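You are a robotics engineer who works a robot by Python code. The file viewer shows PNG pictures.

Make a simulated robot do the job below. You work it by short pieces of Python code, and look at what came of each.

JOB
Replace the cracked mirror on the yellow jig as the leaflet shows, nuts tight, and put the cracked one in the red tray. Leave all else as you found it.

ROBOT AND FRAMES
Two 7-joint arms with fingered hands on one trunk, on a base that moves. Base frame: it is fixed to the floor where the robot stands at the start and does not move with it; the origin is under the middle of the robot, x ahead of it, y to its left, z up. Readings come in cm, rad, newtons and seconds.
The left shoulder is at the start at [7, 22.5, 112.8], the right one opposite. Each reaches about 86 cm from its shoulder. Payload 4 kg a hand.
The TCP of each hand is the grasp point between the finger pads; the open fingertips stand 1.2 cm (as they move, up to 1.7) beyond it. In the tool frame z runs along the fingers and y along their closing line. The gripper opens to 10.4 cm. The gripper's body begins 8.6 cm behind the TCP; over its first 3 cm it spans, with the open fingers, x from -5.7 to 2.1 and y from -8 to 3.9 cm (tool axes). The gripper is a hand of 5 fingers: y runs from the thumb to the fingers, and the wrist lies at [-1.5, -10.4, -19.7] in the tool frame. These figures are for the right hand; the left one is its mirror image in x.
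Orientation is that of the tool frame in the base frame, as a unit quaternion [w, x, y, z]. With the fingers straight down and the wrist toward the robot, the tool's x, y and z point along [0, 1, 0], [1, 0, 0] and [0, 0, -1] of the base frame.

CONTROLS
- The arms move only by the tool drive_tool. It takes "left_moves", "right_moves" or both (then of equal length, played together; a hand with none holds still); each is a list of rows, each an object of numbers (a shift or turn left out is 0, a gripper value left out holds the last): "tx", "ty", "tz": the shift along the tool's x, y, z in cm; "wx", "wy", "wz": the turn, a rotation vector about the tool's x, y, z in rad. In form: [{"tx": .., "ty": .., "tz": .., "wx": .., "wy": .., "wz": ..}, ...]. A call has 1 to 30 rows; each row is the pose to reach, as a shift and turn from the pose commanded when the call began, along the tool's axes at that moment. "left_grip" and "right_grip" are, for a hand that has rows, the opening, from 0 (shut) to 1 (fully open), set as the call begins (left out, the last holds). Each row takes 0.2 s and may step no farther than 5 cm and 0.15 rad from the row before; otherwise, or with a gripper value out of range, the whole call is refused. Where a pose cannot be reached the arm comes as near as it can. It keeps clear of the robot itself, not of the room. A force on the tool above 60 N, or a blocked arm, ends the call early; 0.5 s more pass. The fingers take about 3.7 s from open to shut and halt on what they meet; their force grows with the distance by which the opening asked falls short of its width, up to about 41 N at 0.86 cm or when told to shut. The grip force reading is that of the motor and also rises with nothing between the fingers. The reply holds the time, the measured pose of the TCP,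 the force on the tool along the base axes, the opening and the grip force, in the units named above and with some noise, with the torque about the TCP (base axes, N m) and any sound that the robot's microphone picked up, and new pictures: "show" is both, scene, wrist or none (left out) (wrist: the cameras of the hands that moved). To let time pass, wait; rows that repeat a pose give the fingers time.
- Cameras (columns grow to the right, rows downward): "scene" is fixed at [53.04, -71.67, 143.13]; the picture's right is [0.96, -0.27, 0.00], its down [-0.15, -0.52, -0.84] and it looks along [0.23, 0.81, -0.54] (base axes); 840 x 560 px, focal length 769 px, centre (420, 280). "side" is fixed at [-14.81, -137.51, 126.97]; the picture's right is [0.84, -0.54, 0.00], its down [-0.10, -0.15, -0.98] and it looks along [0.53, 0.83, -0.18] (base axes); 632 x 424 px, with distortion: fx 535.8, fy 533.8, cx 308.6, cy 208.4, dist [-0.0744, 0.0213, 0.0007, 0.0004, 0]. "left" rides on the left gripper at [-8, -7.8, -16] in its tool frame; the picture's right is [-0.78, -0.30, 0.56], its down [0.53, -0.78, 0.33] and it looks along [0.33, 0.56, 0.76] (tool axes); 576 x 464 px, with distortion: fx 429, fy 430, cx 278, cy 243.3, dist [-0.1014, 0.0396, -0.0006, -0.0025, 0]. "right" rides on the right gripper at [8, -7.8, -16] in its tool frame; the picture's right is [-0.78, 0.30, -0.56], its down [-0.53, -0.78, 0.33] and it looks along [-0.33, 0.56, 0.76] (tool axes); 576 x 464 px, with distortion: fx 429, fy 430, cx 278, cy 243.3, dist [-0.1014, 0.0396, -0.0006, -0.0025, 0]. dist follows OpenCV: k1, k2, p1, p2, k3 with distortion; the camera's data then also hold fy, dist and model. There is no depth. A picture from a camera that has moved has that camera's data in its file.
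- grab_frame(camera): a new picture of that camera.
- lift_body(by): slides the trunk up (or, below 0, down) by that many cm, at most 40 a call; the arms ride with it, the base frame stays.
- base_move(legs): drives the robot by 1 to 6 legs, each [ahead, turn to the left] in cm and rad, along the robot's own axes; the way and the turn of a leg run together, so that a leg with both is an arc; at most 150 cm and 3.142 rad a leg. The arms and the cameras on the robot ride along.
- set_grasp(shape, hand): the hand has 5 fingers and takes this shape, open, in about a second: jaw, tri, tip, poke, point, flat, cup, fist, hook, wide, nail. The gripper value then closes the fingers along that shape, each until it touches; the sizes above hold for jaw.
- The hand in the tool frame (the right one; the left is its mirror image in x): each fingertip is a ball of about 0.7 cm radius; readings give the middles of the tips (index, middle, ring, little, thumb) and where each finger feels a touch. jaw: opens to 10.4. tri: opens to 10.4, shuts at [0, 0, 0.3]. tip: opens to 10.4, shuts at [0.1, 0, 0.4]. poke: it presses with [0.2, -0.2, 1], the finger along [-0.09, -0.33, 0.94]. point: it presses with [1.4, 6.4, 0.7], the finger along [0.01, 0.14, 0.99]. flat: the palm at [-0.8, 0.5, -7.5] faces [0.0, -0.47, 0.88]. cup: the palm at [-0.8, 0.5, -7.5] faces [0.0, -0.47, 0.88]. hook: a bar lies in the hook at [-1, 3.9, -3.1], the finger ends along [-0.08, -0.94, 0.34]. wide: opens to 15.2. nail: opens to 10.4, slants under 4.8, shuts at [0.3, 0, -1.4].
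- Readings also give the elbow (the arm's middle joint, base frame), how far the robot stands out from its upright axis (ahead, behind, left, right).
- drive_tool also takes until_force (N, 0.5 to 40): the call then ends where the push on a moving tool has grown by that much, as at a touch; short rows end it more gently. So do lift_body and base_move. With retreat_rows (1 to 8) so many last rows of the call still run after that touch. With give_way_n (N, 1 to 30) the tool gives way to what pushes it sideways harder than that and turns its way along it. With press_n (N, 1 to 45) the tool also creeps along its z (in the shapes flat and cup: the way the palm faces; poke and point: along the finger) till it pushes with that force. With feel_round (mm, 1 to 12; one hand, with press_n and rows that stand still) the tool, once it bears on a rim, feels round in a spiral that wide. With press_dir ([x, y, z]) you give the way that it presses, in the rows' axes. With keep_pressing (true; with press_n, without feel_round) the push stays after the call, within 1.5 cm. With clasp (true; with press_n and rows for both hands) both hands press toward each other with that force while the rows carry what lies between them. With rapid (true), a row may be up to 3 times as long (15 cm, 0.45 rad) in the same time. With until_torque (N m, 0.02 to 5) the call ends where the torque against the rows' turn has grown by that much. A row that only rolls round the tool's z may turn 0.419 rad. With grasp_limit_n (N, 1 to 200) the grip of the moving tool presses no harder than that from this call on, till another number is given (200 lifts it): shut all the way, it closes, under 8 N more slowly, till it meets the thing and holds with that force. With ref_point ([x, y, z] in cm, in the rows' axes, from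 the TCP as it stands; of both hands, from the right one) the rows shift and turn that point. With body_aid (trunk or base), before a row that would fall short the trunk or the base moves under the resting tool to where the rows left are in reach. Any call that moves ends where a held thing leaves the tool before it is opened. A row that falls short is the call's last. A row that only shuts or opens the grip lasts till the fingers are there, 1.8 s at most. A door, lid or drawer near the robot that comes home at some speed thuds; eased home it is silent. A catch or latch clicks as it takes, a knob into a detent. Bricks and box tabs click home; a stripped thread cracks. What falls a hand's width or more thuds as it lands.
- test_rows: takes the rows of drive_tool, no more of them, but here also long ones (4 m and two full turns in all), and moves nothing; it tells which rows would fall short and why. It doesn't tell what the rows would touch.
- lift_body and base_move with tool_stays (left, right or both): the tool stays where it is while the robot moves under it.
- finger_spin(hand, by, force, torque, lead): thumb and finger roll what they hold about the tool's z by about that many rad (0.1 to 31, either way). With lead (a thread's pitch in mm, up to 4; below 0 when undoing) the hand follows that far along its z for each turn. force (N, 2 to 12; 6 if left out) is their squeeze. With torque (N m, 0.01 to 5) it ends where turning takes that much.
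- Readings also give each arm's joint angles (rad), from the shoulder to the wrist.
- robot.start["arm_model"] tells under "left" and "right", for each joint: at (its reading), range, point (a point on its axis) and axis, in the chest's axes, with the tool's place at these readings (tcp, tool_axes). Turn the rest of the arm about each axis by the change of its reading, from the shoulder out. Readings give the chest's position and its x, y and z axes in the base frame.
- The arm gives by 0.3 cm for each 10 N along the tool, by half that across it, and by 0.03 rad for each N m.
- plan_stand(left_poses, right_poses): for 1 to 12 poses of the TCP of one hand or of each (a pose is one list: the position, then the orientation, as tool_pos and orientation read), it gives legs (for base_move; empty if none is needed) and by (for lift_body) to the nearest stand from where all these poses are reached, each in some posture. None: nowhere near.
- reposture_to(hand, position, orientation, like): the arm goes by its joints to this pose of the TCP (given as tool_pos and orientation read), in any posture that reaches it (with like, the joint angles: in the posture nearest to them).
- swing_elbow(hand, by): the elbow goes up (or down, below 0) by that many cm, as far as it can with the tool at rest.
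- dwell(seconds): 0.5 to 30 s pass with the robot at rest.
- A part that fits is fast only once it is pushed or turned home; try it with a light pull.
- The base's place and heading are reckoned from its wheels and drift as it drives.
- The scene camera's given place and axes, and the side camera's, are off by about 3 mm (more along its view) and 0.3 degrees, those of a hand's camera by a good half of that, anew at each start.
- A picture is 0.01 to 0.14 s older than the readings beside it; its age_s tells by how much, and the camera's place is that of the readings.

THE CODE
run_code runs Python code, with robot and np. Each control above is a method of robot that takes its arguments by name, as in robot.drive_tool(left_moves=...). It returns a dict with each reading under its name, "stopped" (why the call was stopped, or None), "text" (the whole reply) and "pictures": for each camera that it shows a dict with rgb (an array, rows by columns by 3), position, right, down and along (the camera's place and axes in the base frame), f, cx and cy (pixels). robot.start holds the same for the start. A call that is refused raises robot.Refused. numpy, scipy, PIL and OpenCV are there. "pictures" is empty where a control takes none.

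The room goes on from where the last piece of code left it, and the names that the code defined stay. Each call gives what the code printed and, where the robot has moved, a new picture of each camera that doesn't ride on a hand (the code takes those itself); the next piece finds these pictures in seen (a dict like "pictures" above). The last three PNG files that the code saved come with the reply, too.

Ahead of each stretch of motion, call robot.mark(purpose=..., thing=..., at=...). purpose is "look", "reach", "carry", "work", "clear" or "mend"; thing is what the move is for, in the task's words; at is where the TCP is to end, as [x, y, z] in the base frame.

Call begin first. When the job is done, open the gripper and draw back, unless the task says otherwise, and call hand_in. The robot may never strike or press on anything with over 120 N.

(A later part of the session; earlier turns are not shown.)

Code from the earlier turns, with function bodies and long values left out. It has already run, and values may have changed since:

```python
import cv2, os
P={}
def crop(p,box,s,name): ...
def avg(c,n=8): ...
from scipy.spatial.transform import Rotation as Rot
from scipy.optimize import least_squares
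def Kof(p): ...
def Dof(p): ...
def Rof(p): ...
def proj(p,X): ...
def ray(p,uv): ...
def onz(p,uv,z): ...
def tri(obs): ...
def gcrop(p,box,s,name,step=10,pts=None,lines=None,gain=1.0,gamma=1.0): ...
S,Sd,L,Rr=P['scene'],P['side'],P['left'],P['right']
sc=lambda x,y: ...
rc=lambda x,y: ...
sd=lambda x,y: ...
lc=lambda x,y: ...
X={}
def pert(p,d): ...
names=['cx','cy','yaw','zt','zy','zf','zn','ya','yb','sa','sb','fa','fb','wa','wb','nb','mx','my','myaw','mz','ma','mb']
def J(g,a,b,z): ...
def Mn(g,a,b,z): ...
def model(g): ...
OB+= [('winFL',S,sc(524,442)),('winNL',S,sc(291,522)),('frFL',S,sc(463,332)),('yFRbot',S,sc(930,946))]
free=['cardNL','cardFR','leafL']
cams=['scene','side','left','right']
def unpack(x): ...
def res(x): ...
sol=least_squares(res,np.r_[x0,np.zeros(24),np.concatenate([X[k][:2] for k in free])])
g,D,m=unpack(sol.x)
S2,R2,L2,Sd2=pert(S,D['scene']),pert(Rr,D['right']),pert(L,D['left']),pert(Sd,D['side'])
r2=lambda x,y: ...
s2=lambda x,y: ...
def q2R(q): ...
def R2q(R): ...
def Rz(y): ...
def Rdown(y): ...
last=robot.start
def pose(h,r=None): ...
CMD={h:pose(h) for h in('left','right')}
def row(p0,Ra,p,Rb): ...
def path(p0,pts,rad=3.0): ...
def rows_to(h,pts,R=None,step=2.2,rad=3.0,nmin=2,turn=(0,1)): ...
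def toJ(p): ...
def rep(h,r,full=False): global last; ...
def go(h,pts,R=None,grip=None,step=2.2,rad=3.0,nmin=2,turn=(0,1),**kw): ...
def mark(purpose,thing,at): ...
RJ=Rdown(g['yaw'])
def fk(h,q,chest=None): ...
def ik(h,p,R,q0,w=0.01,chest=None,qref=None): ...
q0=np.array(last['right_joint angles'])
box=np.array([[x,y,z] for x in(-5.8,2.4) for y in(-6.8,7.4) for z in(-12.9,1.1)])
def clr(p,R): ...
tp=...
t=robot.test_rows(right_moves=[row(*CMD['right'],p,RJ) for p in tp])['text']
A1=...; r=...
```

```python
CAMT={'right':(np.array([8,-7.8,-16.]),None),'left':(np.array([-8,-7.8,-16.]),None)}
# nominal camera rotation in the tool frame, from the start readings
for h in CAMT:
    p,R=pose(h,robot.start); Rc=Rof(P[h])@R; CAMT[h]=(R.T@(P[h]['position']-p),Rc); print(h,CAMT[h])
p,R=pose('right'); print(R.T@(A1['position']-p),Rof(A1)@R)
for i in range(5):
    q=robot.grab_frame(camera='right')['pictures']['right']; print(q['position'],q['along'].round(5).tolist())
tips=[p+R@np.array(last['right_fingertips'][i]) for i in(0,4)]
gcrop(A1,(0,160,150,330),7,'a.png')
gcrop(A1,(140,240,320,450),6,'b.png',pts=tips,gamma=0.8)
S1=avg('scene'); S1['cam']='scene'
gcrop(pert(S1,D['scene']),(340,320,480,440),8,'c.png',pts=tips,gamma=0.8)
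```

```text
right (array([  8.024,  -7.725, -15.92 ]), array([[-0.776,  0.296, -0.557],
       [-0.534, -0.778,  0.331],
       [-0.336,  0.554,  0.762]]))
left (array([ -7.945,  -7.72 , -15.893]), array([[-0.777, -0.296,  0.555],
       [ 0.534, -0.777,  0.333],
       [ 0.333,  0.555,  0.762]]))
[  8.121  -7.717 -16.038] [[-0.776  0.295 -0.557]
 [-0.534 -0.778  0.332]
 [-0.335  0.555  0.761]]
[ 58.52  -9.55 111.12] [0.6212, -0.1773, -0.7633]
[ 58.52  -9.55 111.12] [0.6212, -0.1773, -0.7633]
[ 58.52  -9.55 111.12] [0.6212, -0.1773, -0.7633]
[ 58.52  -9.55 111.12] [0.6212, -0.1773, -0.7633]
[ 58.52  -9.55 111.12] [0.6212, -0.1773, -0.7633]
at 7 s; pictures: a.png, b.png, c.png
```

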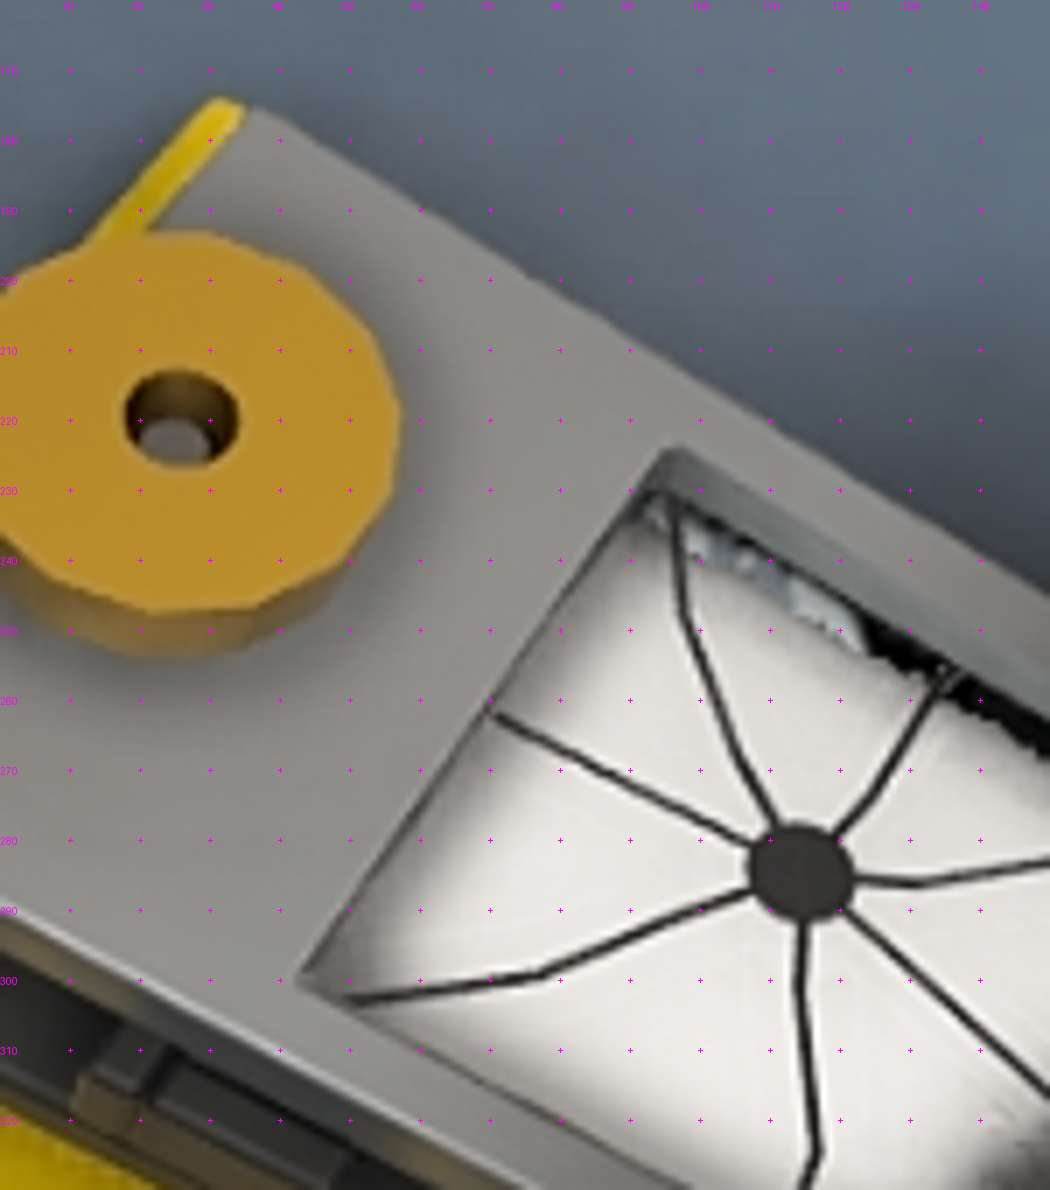

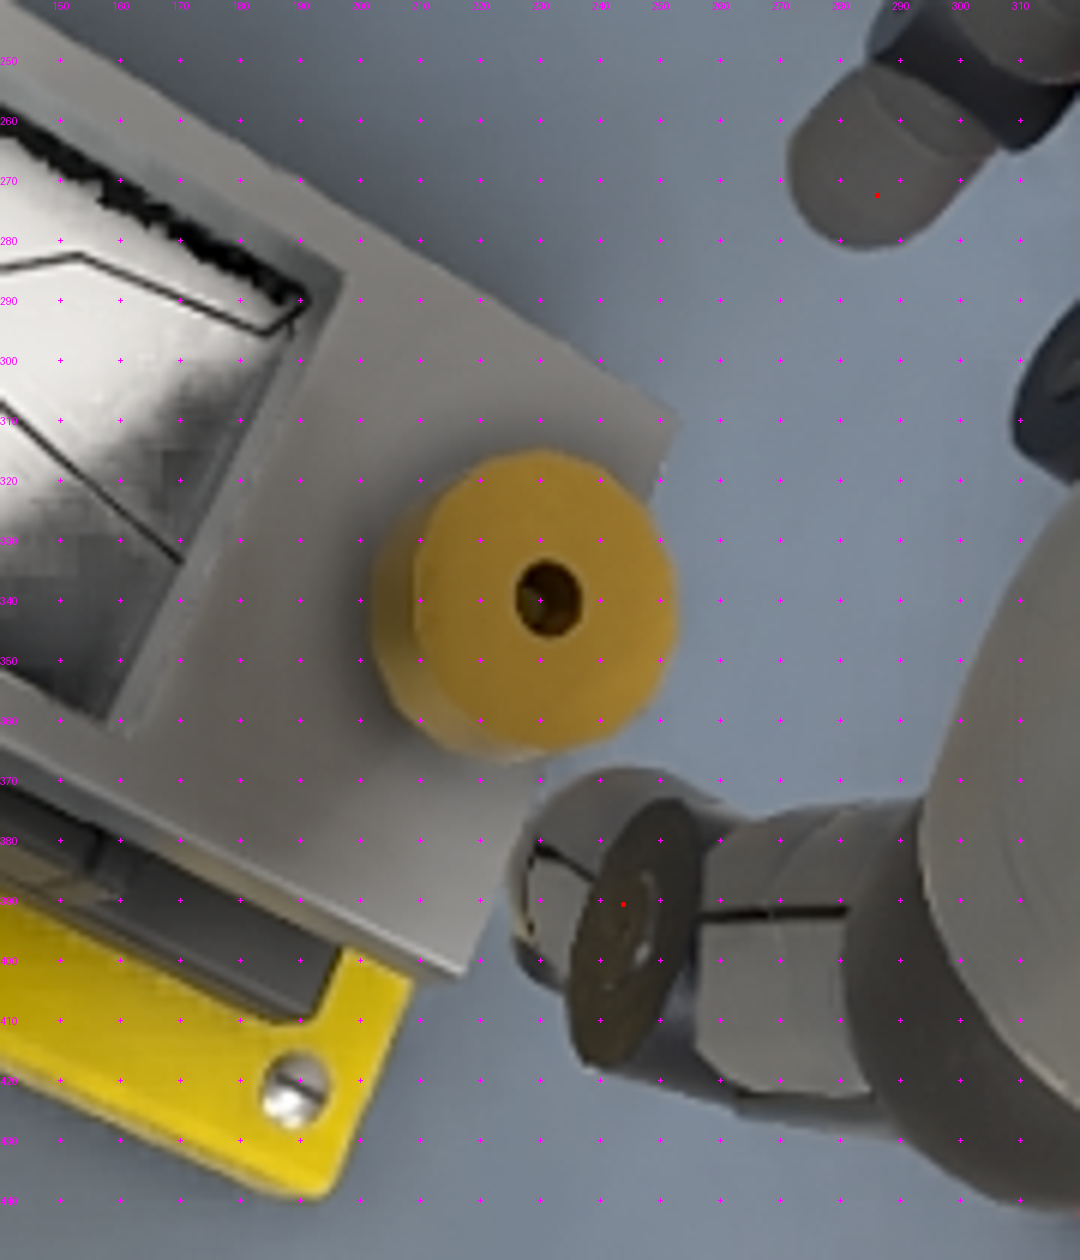

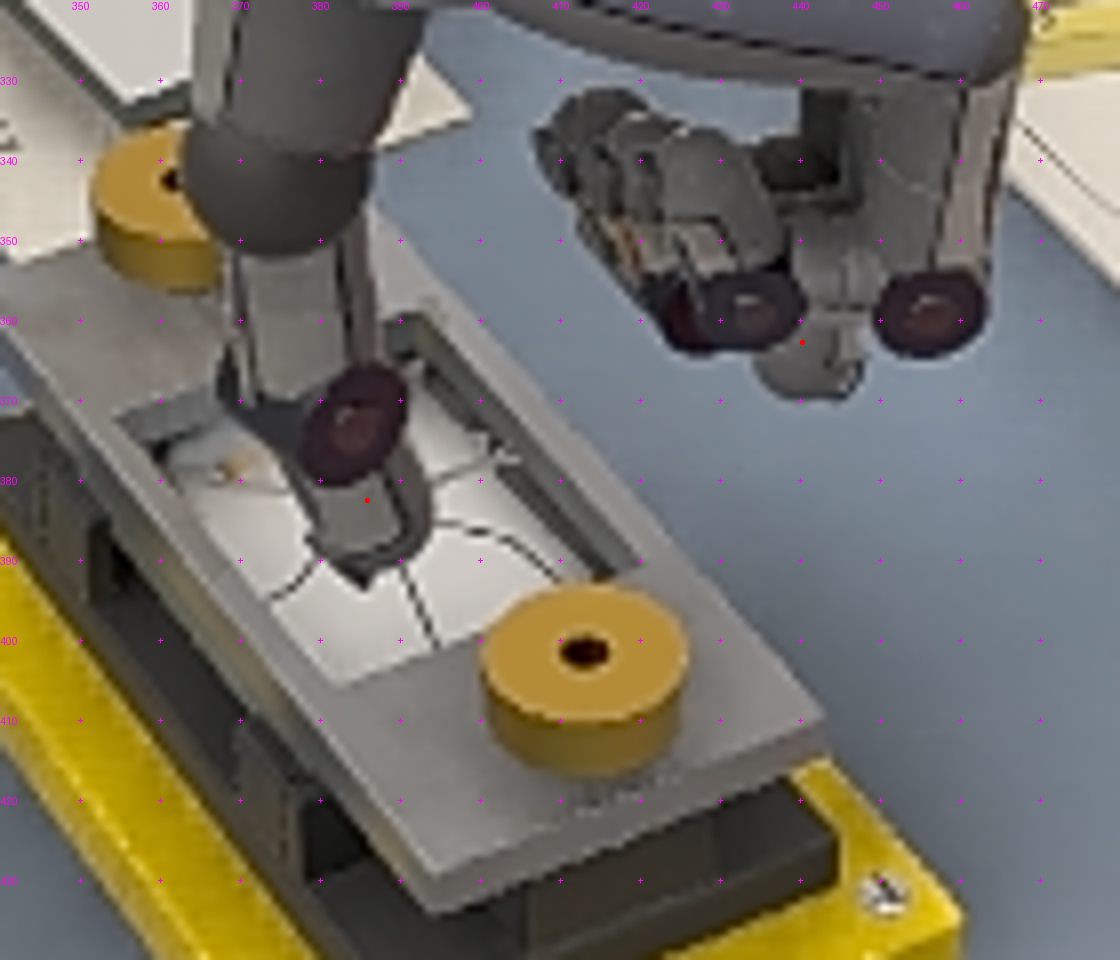

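```python
def pertc(p,d):
    q=dict(p); M=Rof(p); q['position']=np.array(p['position'])+M.T@d[:3]
    q['right'],q['down'],q['along']=Rot.from_rotvec(d[3:6]).as_matrix()@M; return q
a1=lambda x,y:(x/7,160+y/7); b1=lambda x,y:(140+x/6,240+y/6)
OB+=[('nutL',A1,a1(182,418)),('winFL',A1,a1(672,444)),('winNL',A1,a1(295,979)),('frFL',A1,a1(251,105)),('yFLtop',A1,a1(216,92)),
     ('nutR',A1,b1(549,598)),('winFR',A1,b1(347,273)),('winNR',A1,b1(128,742)),('frFR',A1,b1(683,419)),('frNR',A1,b1(465,974)),('screwNR',A1,b1(295,1089)),('yNRtop',A1,b1(328,1200)),
     ('crack',A1,a1(801,873)),('crack',S,sc(489,582))]
FIX=[(tips[0],A1,b1(865,172),1.5),(tips[1],A1,b1(625,885),2.0),(tips[0],S1,(340+808/8,320+348/8),0.7),(tips[1],S1,(340+368/8,320+505/8),1.0)]
names+=['ka','kb','kz','foa','fob','foy']; x0=[g[k] for k in names[:22]]+[0,0,88.6,0,0,0]
_model=model
def model(g):
    m=_model(g); m['crack']=J(g,g['ka'],g['kb'],g['kz'])
    gf=dict(g); gf['cx'],gf['cy']=J(g,g['foa'],g['fob'],0)[:2]; gf['yaw']+=g['foy']; m2=_model(gf)
    for k in m2:
        if k.startswith(('fr','win')): m[k]=m2[k]
    return m
def res(x):
    g,D,m=unpack(x); r=[]
    for k,p,uv in OB: r+=list((proj(pertc(p,D[p['cam']]),m[k])[0]-uv)/0.45)
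    for Xp,p,uv,s in FIX: r+=list((proj(pertc(p,D[p['cam']]),Xp)[0]-uv)/s)
    for c in cams:
        s=1 if c in('scene','side') else 0.6
        r+=list(D[c][:3]/(np.array([0.2,0.2,0.35])*s))+list(D[c][3:]/(0.004*s))
    r+=[g['foa']/0.05,g['fob']/0.05,g['foy']/0.005]
    return np.array(r)
xs=np.r_[x0,np.zeros(24),np.concatenate([X[k][:2] for k in free])]
def solve():
    global sol,g,D,m,xs
    sol=least_squares(res,xs); xs=sol.x
    g,D,m=unpack(sol.x); sdv=np.sqrt(np.diag(np.linalg.inv(sol.jac.T@sol.jac)))
    print('; '.join(f'{k} {g[k]:.3f}±{sdv[i]:.3f}' for i,k in enumerate(names)))
    for c in D: print(c,D[c][:3],D[c][3:]*1000)
    print('rms',np.sqrt(np.mean(sol.fun**2)),m['nutR'],m['nutL'])
    for i,(k,p,uv) in enumerate(OB):
        e=sol.fun[2*i:2*i+2]*0.45
        if np.abs(e).max()>0.9: print(k,p['cam'],e)
    print('fix',sol.fun[2*len(OB):2*len(OB)+2*len(FIX)])
solve()
def cal(p): return pertc(p,D[p['cam']])
def snap(c,n=5):
    p=avg(c,n); p['cam']=c; return p
```

```text
cx 66.460±0.046; cy -10.060±0.044; yaw 0.255±0.002; zt 85.121±0.078; zy 86.302±0.070; zf 89.720±0.066; zn 91.214±0.069; ya 4.461±0.016; yb 7.793±0.020; sa 3.704±0.019; sb 7.031±0.023; fa 2.838±0.013; fb 6.797±0.018; wa 2.332±0.011; wb 3.156±0.012; nb 5.607±0.018; mx 67.145±0.058; my 7.278±0.061; myaw 0.324±0.004; mz 86.876±0.083; ma 2.809±0.020; mb 3.489±0.021; ka 0.278±0.034; kb 0.685±0.024; kz 88.996±0.092; foa 0.016±0.015; fob -0.005±0.011; foy 0.001±0.002
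scene [-0.023 -0.209 -0.387] [-0.527  3.512 -0.153]
side [ 0.034  0.023 -0.041] [ 2.759 -1.539  1.   ]
left [ 0.054 -0.244 -0.278] [-3.735 -1.433  1.317]
right [-0.002  0.151 -0.022] [ 0.284  1.376 -0.742]
rms 0.7297471104299899 [ 67.872 -15.487  91.214] [65.048 -4.634 91.214]
winNR scene [-1.143  0.796]
leafL scene [0.458 0.999]
winNL scene [ 1.012 -0.013]
frFL scene [-1.179 -0.606]
fix [ 1.863  0.503  0.268 -0.292 -0.763  0.197  0.245  0.135]
at 7 s; pictures: none, as the robot has not moved
```

```python
def camtcp(h,p=None):
    p=p or robot.grab_frame(camera=h)['pictures'][h]; s=1 if h=='right' else -1
    Rc=np.array([[-0.776,0.2955*s,-0.557*s],[-0.534*s,-0.778,0.332],[-0.335*s,0.555,0.7615]]); u,_,vt=np.linalg.svd(Rc); Rc=u@vt
    R=Rof(p).T@Rc; return np.array(p['position'])-R@np.array([8*s,-7.78,-16.]),R
print('cam tcp',camtcp('right')[0],CMD['right'][0])
RJ=Rdown(g['yaw'])
tgt=CMD['right'][0]+(np.r_[m['nutR'][:2],90.95]-pose('right')[0]); print(tgt)
r=go('right',[tgt],RJ,grip=0.36,step=0.8,until_force=4)
print('cam tcp',camtcp('right')[0])
def tipsW(h):
    p,R=pose(h); return [p+R@np.array(last[h+'_fingertips'][i]) for i in(0,4)]
def circ(c,rad,n=40): return np.array([np.array(c)+rad*np.array([np.cos(t),np.sin(t),0]) for t in np.linspace(0,2*np.pi,n)])
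A2=snap('right'); S2_=snap('scene'); T2=tipsW('right')
gcrop(cal(A2),(180,230,360,410),6,'a.png',pts=T2+[m['nutR'],m['winFR'],m['winNR'],m['frFR']],gamma=0.8)
gcrop(cal(S2_),(350,350,480,460),8,'b.png',pts=T2+[m['nutR']],gamma=0.8)
```

```text
cam tcp [ 68.071 -15.204  95.078] [ 67.976 -15.225  95.   ]
[ 67.808 -15.371  90.91 ]
t: 9.5
right_tool_pos: [67.89, -15.43, 90.95]
right_orientation: [-0.001, 0.611, 0.791, 0.002]
right_force: [0.5, -0.5, 2.1]
right_ft_torque: [0.02, 0.06, -0.02]
right_gripper_width: 3.66
right_grasp_force: 0.0
right_shape: tip
right_fingertips: [[0.01, 2.57, 0.4], [-0.9, -0.42, -4.66], [-2.56, -0.67, -5.55], [-3.61, -0.8, -6.18], [0.04, -2.64, 0.33]]
right_touch: [[0.3, 2.81, 1.15], -, -, -, [0.29, -2.96, 1.18]]
right_joint angles: [1.358, 0.606, -1.297, 1.412, 1.042, -1.129, 0.572]
right_elbow: [34.73, -39.77, 107.41]
right joints allow a turn about the tool's z of: [1.92, -1.396]
chest position: [0.04, 0.05, 112.95]
 jig-frame [ 0.032 -5.557 90.95 ] rot err [ 0.004 -0.001  0.001] stopped None
cam tcp [ 67.812 -15.447  90.974]
at 10 s; pictures: scene, side, a.png, b.png
```

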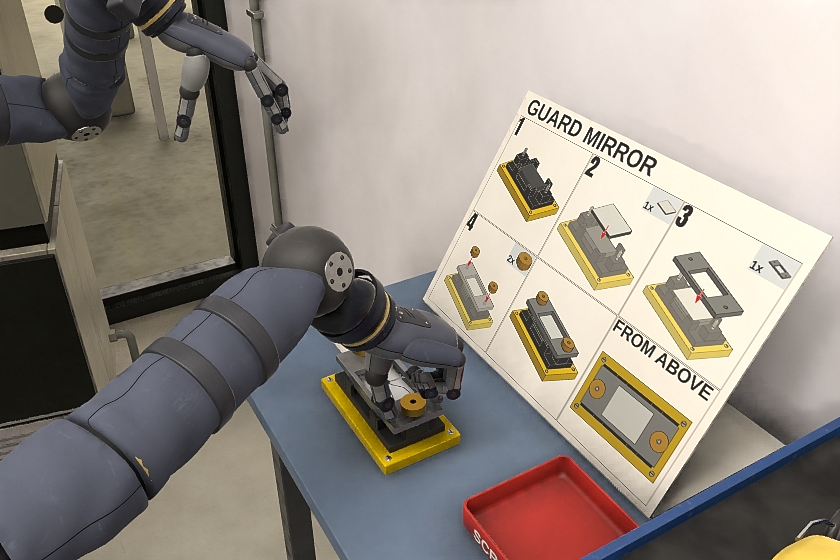

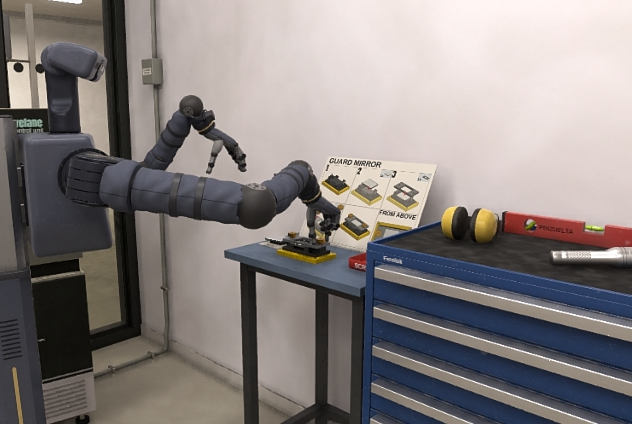

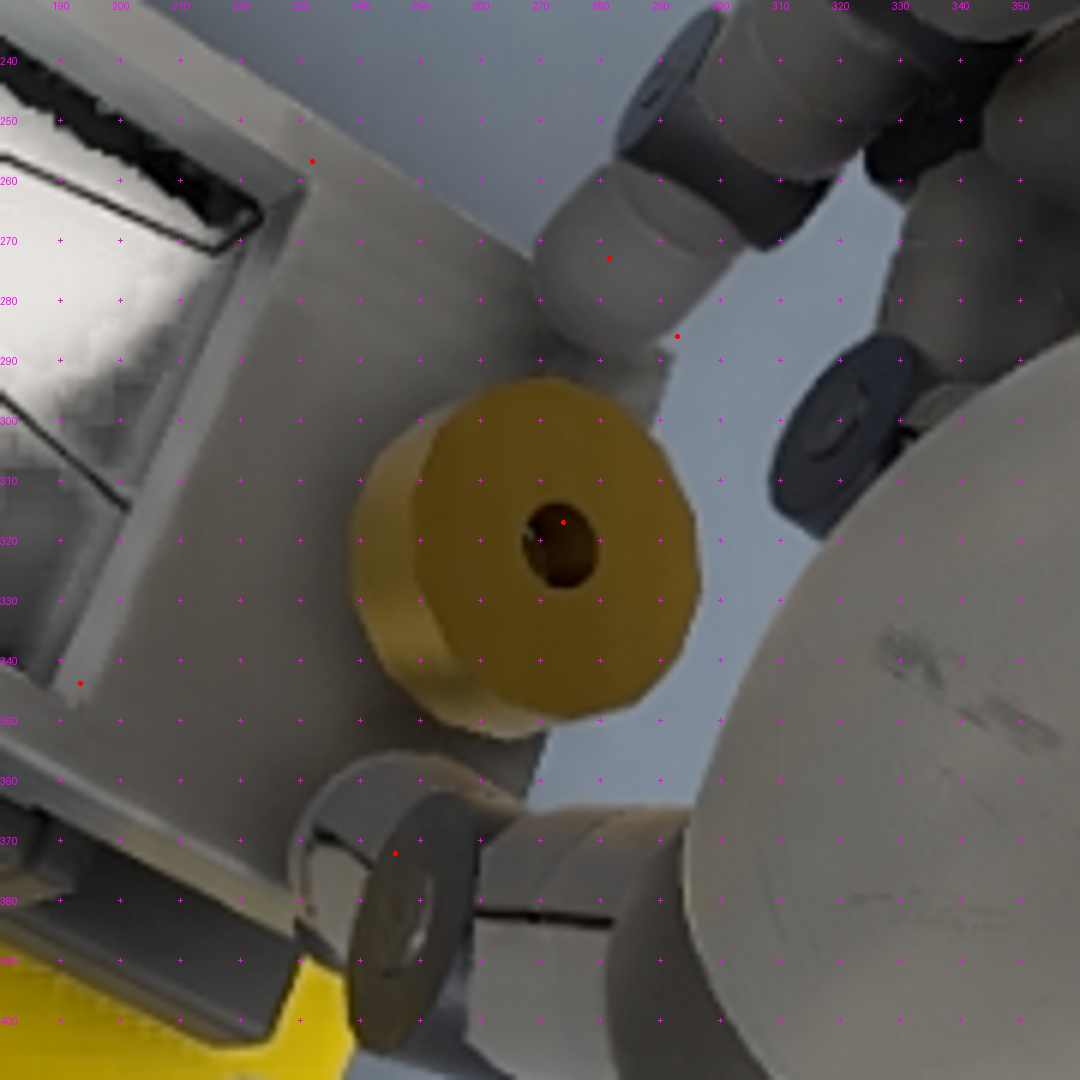

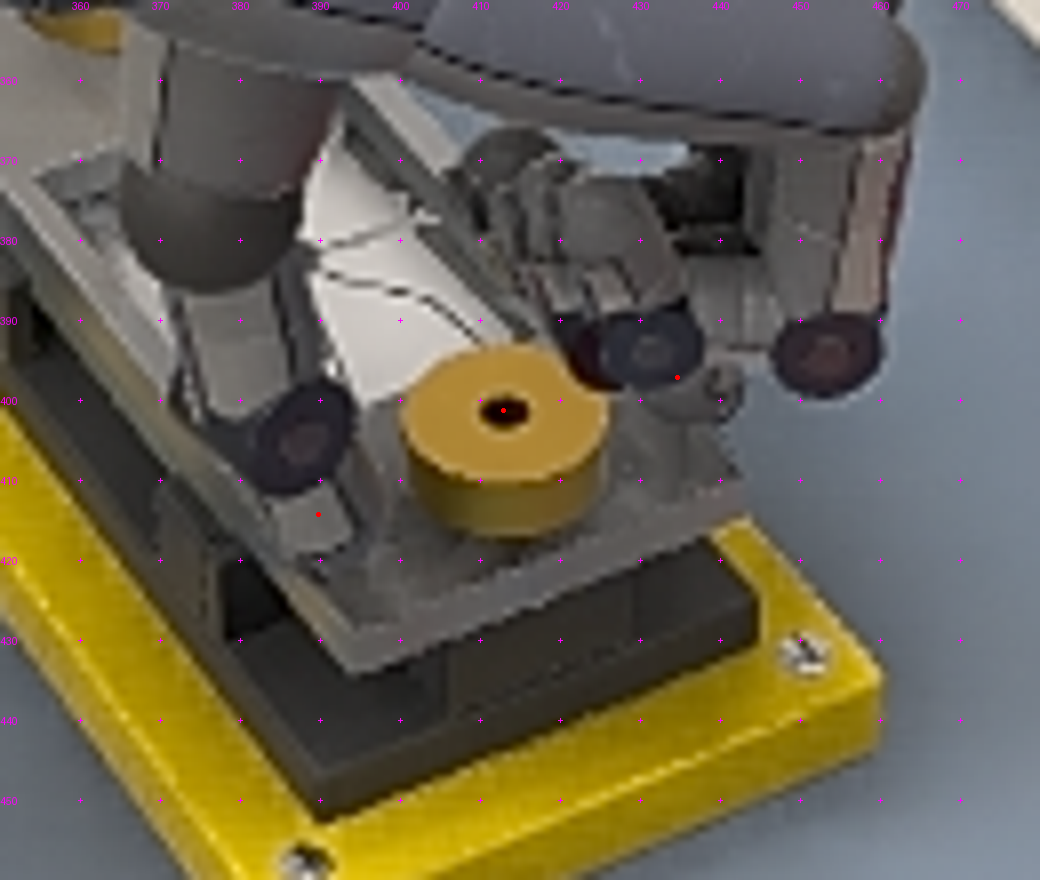

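```python
def nomcam(h):
    s=1 if h=='right' else -1
    Rc=np.array([[-0.776,0.2955*s,-0.557*s],[-0.534*s,-0.778,0.332],[-0.335*s,0.555,0.7615]]); u,_,vt=np.linalg.svd(Rc)
    return np.array([8*s,-7.78,-16.]),u@vt
def attach(p,ps):
    h=p['cam']; t,Rc=nomcam(h); p['tool']=ps; p['position']=ps[0]+ps[1]@t
    p['right'],p['down'],p['along']=Rc@ps[1].T; return p
def snap(c,n=5):
    p=avg(c,n); p['cam']=c
    if c in('left','right'): attach(p,pose(c)); p['tips']=[np.array(last[c+'_fingertips'][i]) for i in(0,4)]
    return p
attach(Rr,pose('right',robot.start)); attach(L,pose('left',robot.start))
attach(A1,(np.array([68.04,-15.34,95.04]),q2R([-0.002,0.609,0.793,0.001]))); attach(A2,pose('right'))
a2=lambda x,y:(180+x/6,230+y/6)
OB+=[('nutR',A2,a2(561,545)),('winFR',A2,a2(309,181)),('winNR',A2,a2(78,708)),('frFR',A2,a2(675,357))]
# fingertips: (tool-frame point, hand picture giving the pose, picture, uv, sigma)
TIP=[([-0.06,3.03,0.33],A1,A1,b1(865,172),1.5),([0.01,-3.09,0.27],A1,A1,b1(625,885),2.0),([-0.06,3.03,0.33],A1,S1,(340+808/8,320+348/8),0.7),([0.01,-3.09,0.27],A1,S1,(340+368/8,320+505/8),1.0),
     ([0.01,2.57,0.4],A2,A2,a2(610,277),1.5),([0.04,-2.64,0.33],A2,A2,a2(402,866),2.0)]
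HP=[Rr,L,A1,A2]
EXTRA=[lambda g,tp:(g['zf']-(tp[id(A2)][0][2]-1.165))/0.05]
def moved(p,ps):
    q=dict(p); return attach(q,ps)
def res(x):
    g,D,m=unpack(x); r=[]; n0=len(names)+24+2*len(free); tp={}; PP={}; pri=[]
    for i,p in enumerate(HP):
        d=x[n0+6*i:n0+6*i+6]; tp[id(p)]=(p['tool'][0]+d[:3],Rot.from_rotvec(d[3:]).as_matrix()@p['tool'][1]); pri+=list(d[:3]/0.035)+list(d[3:]/0.002)
        PP[id(p)]=pertc(moved(p,tp[id(p)]),D[p['cam']])
    def C(p):
        if id(p) not in PP: PP[id(p)]=pertc(p,D[p['cam']])
        return PP[id(p)]
    for k,p,uv in OB: r+=list((proj(C(p),m[k])[0]-uv)/0.45)
    for t,hp,p,uv,s in TIP: ps=tp[id(hp)]; r+=list((proj(C(p),ps[0]+ps[1]@t)[0]-uv)/s)
    for c in cams:
        s=1 if c in('scene','side') else 0.6
        r+=list(D[c][:3]/(np.array([0.2,0.2,0.35])*s))+list(D[c][3:]/(0.004*s))
    r+=[g['foa']/0.05,g['fob']/0.05,g['foy']/0.005]+[f(g,tp) for f in EXTRA]
    res.tp=tp; res.PP=PP
    return np.array(r+pri)
FIX=TIP
xs=np.r_[xs[:len(names)+24+2*len(free)],np.zeros(6*len(HP))]
solve(); res(xs)
ps=res.tp[id(A2)]; print('nut top in tool',ps[1].T@(m['nutR']-ps[0]),ps[0])
c=m['nutR']
gcrop(res.PP[id(A2)],(220,270,320,370),10,'a.png',lines=[circ(c,1.3),circ(c-[0,0,1.0],1.3),circ(c,0.32)],gamma=0.7)
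```

```text
cx 66.423±0.047; cy -10.071±0.046; yaw 0.255±0.002; zt 85.175±0.062; zy 86.358±0.054; zf 89.777±0.046; zn 91.264±0.053; ya 4.449±0.017; yb 7.767±0.024; sa 3.695±0.019; sb 7.009±0.025; fa 2.823±0.013; fb 6.772±0.021; wa 2.321±0.011; wb 3.141±0.013; nb 5.582±0.020; mx 67.106±0.063; my 7.242±0.068; myaw 0.323±0.005; mz 86.927±0.068; ma 2.809±0.020; mb 3.489±0.021; ka 0.274±0.033; kb 0.681±0.024; kz 89.054±0.081; foa 0.013±0.014; fob -0.005±0.011; foy 0.001±0.002
scene [-0.053 -0.217 -0.239] [-0.53   3.664 -0.176]
side [ 0.028  0.018 -0.01 ] [ 2.507 -1.395  1.003]
left [ 0.095 -0.237 -0.242] [-3.446 -2.115  1.121]
right [-0.04   0.04  -0.021] [1.34  0.887 0.278]
rms 0.6684401906910886 [ 67.83  -15.473  91.264] [65.015 -4.67  91.264]
winNR scene [-1.165  0.721]
leafL scene [0.538 0.942]
winNL scene [ 1.071 -0.007]
frFL scene [-1.206 -0.559]
fix [ 1.472 -0.012 -0.157 -0.622 -0.479  0.333  0.367  0.271  0.062 -0.128 -0.417  0.842]
nut top in tool [-0.008 -0.078 -0.306] [ 67.904 -15.444  90.959]
at 10 s; pictures: a.png
```

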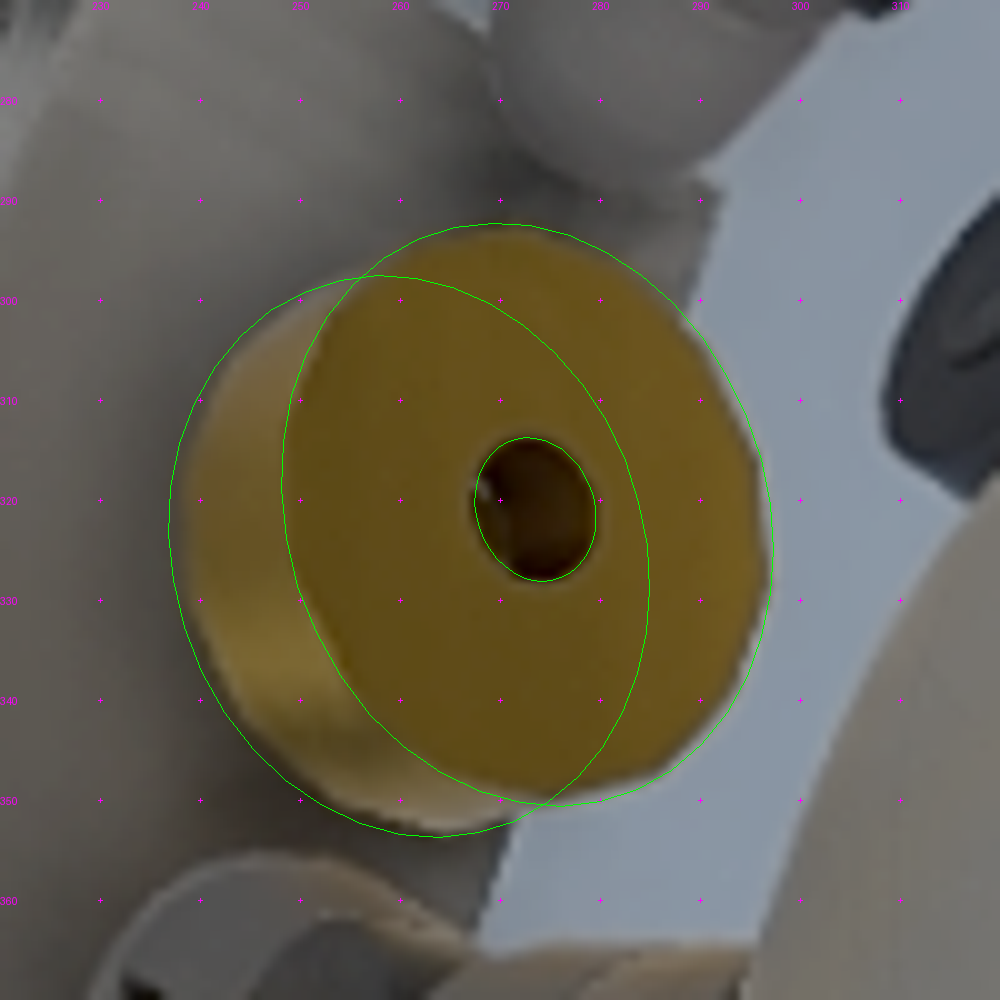

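```python
r=go('right',[CMD['right'][0]+RJ@np.array([0,-0.04,-0.24])],nmin=1)
NR0=CMD['right'][0].copy(); print('cmd',NR0)
mark('work','right nut',NR0+[0,0,0.7])
r=robot.finger_spin(hand='right',by=-12.6,force=8,lead=-1.0); rep('right',r)
def nutfit(p,guess=None,show='a.png'):
    # fit the nut (top centre, in the tool frame) to its outline and hole in a hand picture
    C=cal(p); ps=p['tool']; c0=np.array([0,0,-0.1]) if guess is None else np.array(guess)
    u,v=proj(C,ps[0]+ps[1]@c0)[0]; box=(int(u)-70,int(v)-70,int(u)+70,int(v)+70)
    c=ps[0]+ps[1]@c0
    gcrop(C,box,7,show,lines=[circ(c,1.275),circ(c-[0,0,0.95],1.275),circ(c,0.32)],gamma=0.7)
A3=snap('right'); nutfit(A3)
gcrop(cal(snap('scene')),(350,350,480,460),8,'b.png',pts=[m['nutR']],gamma=0.8)
```

```text
t: 10.2
right_tool_pos: [67.9, -15.4, 91.1]
right_orientation: [-0.002, 0.611, 0.791, 0.001]
right_force: [0.1, -0.5, -0.7]
right_ft_torque: [-0.01, -0.02, -0.02]
right_gripper_width: 3.76
right_grasp_force: 0.0
right_shape: tip
right_fingertips: [[0.01, 2.57, 0.4], [-0.9, -0.42, -4.66], [-2.56, -0.67, -5.55], [-3.61, -0.8, -6.18], [-0.02, -2.75, 0.28]]
right_joint angles: [1.358, 0.606, -1.295, 1.415, 1.042, -1.134, 0.574]
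right_elbow: [34.87, -39.58, 107.48]
right joints allow a turn about the tool's z of: [1.92, -1.396]
chest position: [0.06, 0.04, 112.94]
 jig-frame [ 0.086 -5.529 91.1  ] rot err [0.004 0.002 0.001] stopped None
cmd [ 67.769 -15.381  91.15 ]
t: 75.4
right_tool_pos: [67.86, -15.36, 91.44]
right_orientation: [-0.004, 0.14, 0.99, 0.005]
right_force: [-0.3, -0.8, -0.3]
right_mean force: [0.04, 0.18, -0.01]
right_ft_torque: [-0.02, -0.01, -0.03]
right_gripper_width: 2.71
right_grasp_force: 0.1
right_shape: tip
right_fingertips: [[-0.04, 2.14, 0.4], [-0.93, -0.51, -4.94], [-2.48, -0.54, -5.87], [-3.65, -0.81, -6.48], [-0.02, -2.19, 0.34]]
right_joint angles: [1.264, 0.386, -0.843, 0.876, 1.487, -1.442, -0.953]
right_elbow: [36.91, -33.52, 104.87]
chest position: [0.07, 0.04, 112.94]
fingers rolled: -10.472
strokes: 7
 jig-frame [ 0.058 -5.48  91.44 ] rot err [0.013 0.    1.035] stopped None
at 75 s; pictures: scene, side, a.png, b.png
```

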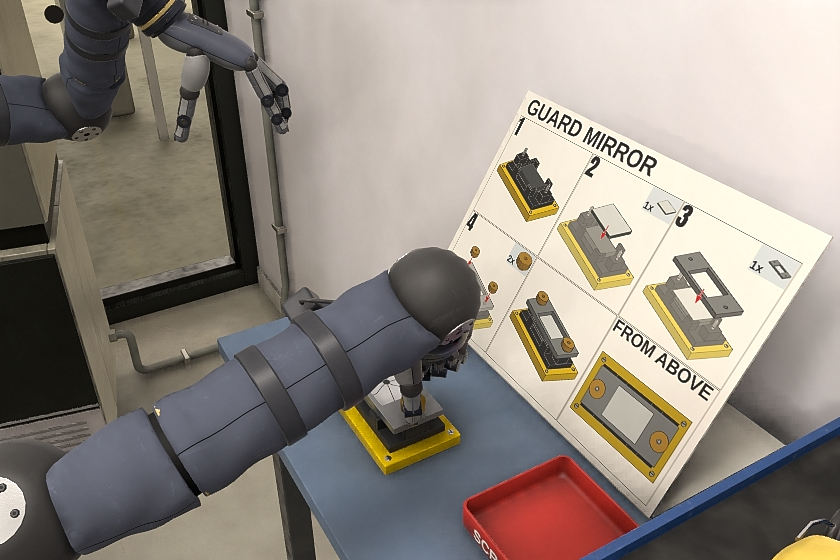

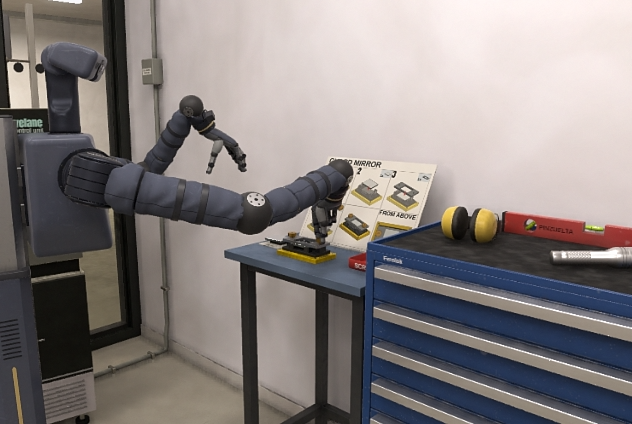

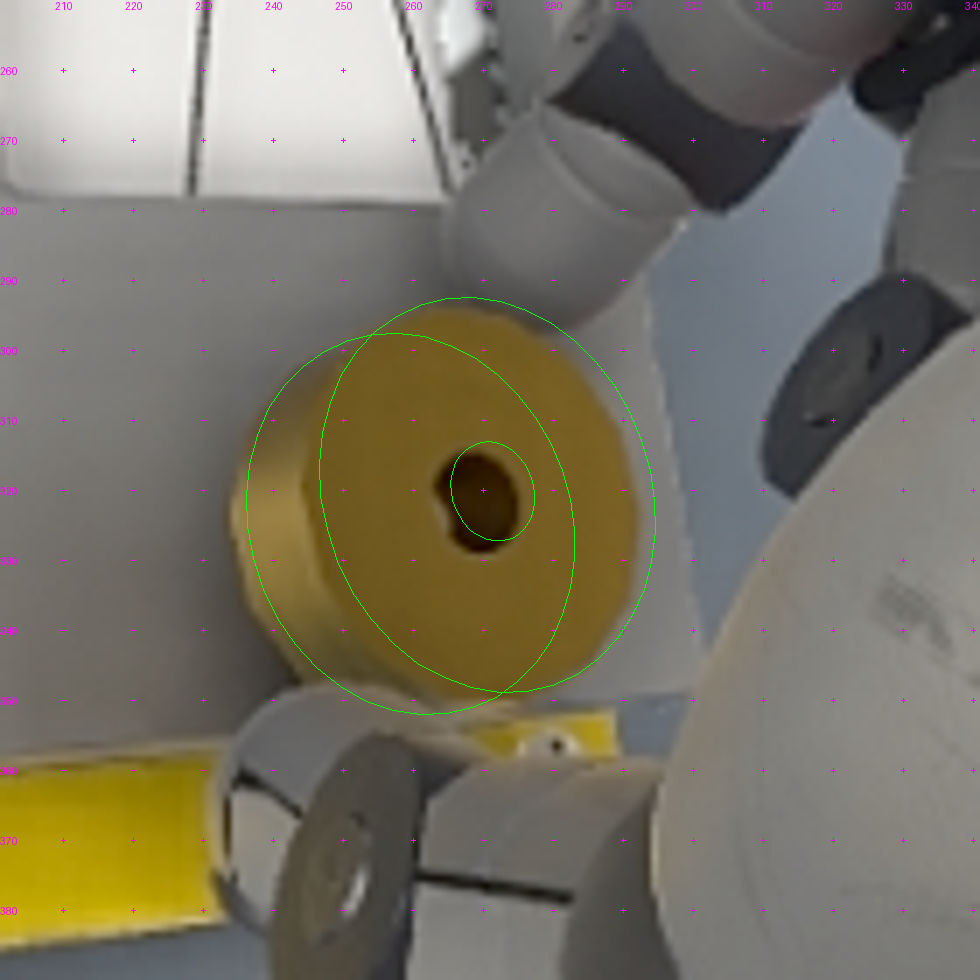

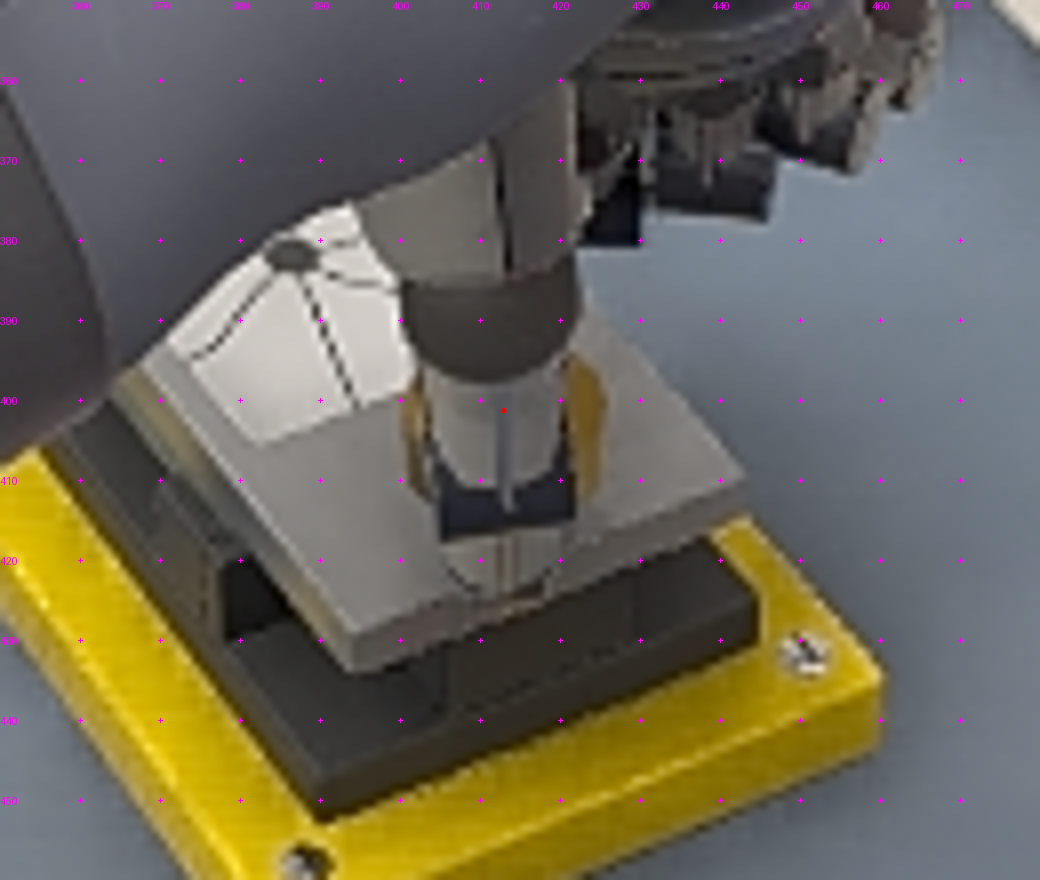

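```python
print(r['text']); print({k:v for k,v in r.items() if not k.startswith(('left','right','text'))})
def nutz(p,uv,xy):
    C=cal(p); f=lambda z:proj(C,[xy[0],xy[1],z[0]])[0]-uv
    s=least_squares(f,[91.3]); return s.x[0],s.fun
print(nutz(A3,(201+477/7,250+503/7),m['nutR']))
gcrop(cal(A3),(0,0,576,464),2,'a.png',step=20,pts=[v for k,v in m.items() if k[0] in 'nsyfwmc'])
```

```text
t: 75.4
left_tool_pos: [54.64, 18.45, 108.48]
left_orientation: [-0.001, 0.707, 0.707, 0.001]
left_force: [0.0, 0.8, -0.8]
left_mean force: [0.1, -0.29, 0.16]
left_ft_torque: [0.0, 0.01, 0.0]
left_gripper_width: 10.36
left_grasp_force: 0.1
left_shape: jaw
left_fingertips: [[-0.55, 5.86, 0.3], [1.12, 5.93, 0.49], [2.79, 5.91, -0.03], [4.24, 5.71, -1.92], [0.02, -5.95, 0.26]]
left_joint angles: [1.269, 0.569, -0.635, 1.906, 0.88, -2.009, 0.799]
left_elbow: [34.63, 39.21, 105.75]
right_tool_pos: [67.86, -15.36, 91.44]
right_orientation: [-0.004, 0.14, 0.99, 0.005]
right_force: [-0.3, -0.8, -0.3]
right_mean force: [0.04, 0.18, -0.01]
right_ft_torque: [-0.02, -0.01, -0.03]
right_gripper_width: 2.71
right_grasp_force: 0.1
right_shape: tip
right_fingertips: [[-0.04, 2.14, 0.4], [-0.93, -0.51, -4.94], [-2.48, -0.54, -5.87], [-3.65, -0.81, -6.48], [-0.02, -2.19, 0.34]]
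right_joint angles: [1.264, 0.386, -0.843, 0.876, 1.487, -1.442, -0.953]
right_elbow: [36.91, -33.52, 104.87]
trunk travel left (down, up): [-62.4, 31.6]
robot x, y, heading: [0.07, -0.04, -0.002]
stands out: [74.6, 27.0, 47.1, 41.2]
chest position: [0.07, 0.04, 112.94]
chest axes: [[1.0, 0.0, -0.0002], [0.0, 1.0, 0.0], [0.0002, 0.0, 1.0]]
fingers rolled: -10.472
strokes: 7
{'stopped': None, 't': 75.4, 'trunk travel left (down, up)': [-62.4, 31.6], 'robot x, y, heading': [0.07, -0.04, -0.002], 'stands out': [74.6, 27.0, 47.1, 41.2], 'chest position': [0.07, 0.04, 112.94], 'chest axes': [[1.0, 0.0, -0.0002], [0.0, 1.0, 0.0], [0.0002, 0.0, 1.0]], 'fingers rolled': -10.472, 'strokes': 7, 'pictures': {}}
(np.float64(91.44277893717064), array([0.386, 1.034]))
at 75 s; pictures: a.png
```

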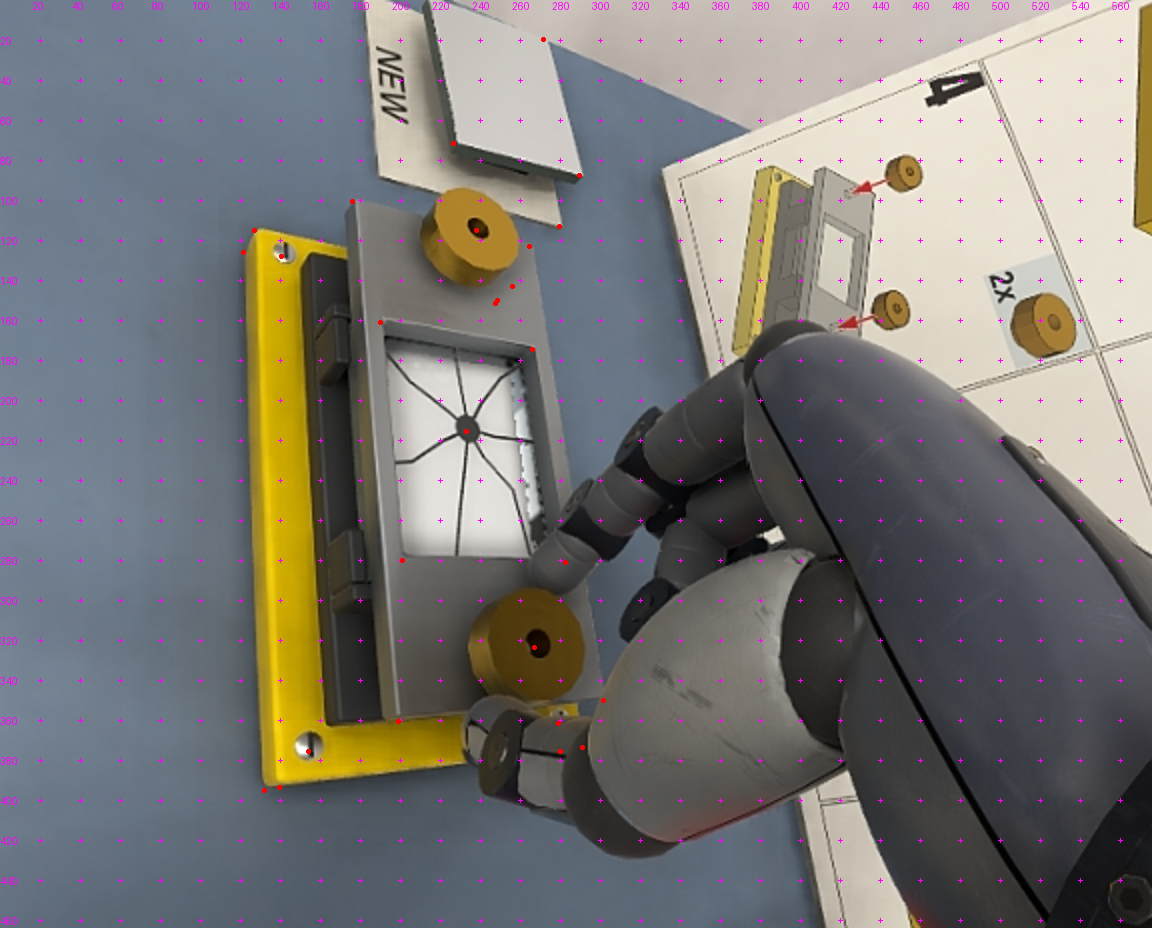

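```python
import time; t0=time.time()
def hole(p,guess=(0,0,-0.05),w=14):
    ps=p['tool']; u,v=proj(cal(p),ps[0]+ps[1]@np.array(guess))[0]; u,v=int(u),int(v)
    a=p['rgb'][v-w:v+w,u-w:u+w,0].astype(float); th=0.62*np.percentile(a,70)
    n,lab,st,ce=cv2.connectedComponentsWithStats((a<th).astype(np.uint8)); i=1+np.argmax(st[1:,4])
    pts=np.argwhere(lab==i)[:,::-1].astype(np.float32); M=cv2.moments(cv2.convexHull(pts))
    return np.array([M['m10']/M['m00']+u-w+.5,M['m01']/M['m00']+v-w+.5]),st[i,4]
print(hole(A2),hole(A3))
r=robot.finger_spin(hand='right',by=-31,force=8,lead=-1.0); rep('right',r)
A4=snap('right'); nutfit(A4); print(hole(A4),nutz(A4,hole(A4)[0],m['nutR']),time.time()-t0)
```

```text
(array([273.259, 320.994]), np.int32(137)) (array([269.206, 321.832]), np.int32(132))
t: 139.0
right_tool_pos: [67.9, -15.42, 91.64]
right_orientation: [0.002, 0.14, 0.99, 0.005]
right_force: [-0.3, 0.3, 1.1]
right_mean force: [-0.03, 0.24, -0.36]
right_ft_torque: [0.01, -0.02, 0.02]
right_gripper_width: 2.62
right_grasp_force: 0.0
right_shape: tip
right_fingertips: [[0.01, 1.99, 0.36], [-0.79, -0.22, -5.29], [-2.39, -0.68, -6.03], [-3.65, -0.81, -6.48], [-0.02, -2.19, 0.34]]
right_joint angles: [1.216, 0.351, -0.7, 0.895, 1.36, -1.499, -0.951]
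right_elbow: [37.01, -32.58, 103.5]
chest position: [0.07, 0.04, 112.94]
fingers rolled: -9.425
strokes: 7
 jig-frame [ 0.081 -5.548 91.64 ] rot err [ 0.006 -0.01   1.035] stopped None
(array([268.822, 321.578]), np.int32(131)) (np.float64(91.63373441535408), array([-0.049, -0.134])) 52.70587658882141
at 139 s; pictures: scene, side, a.png
```

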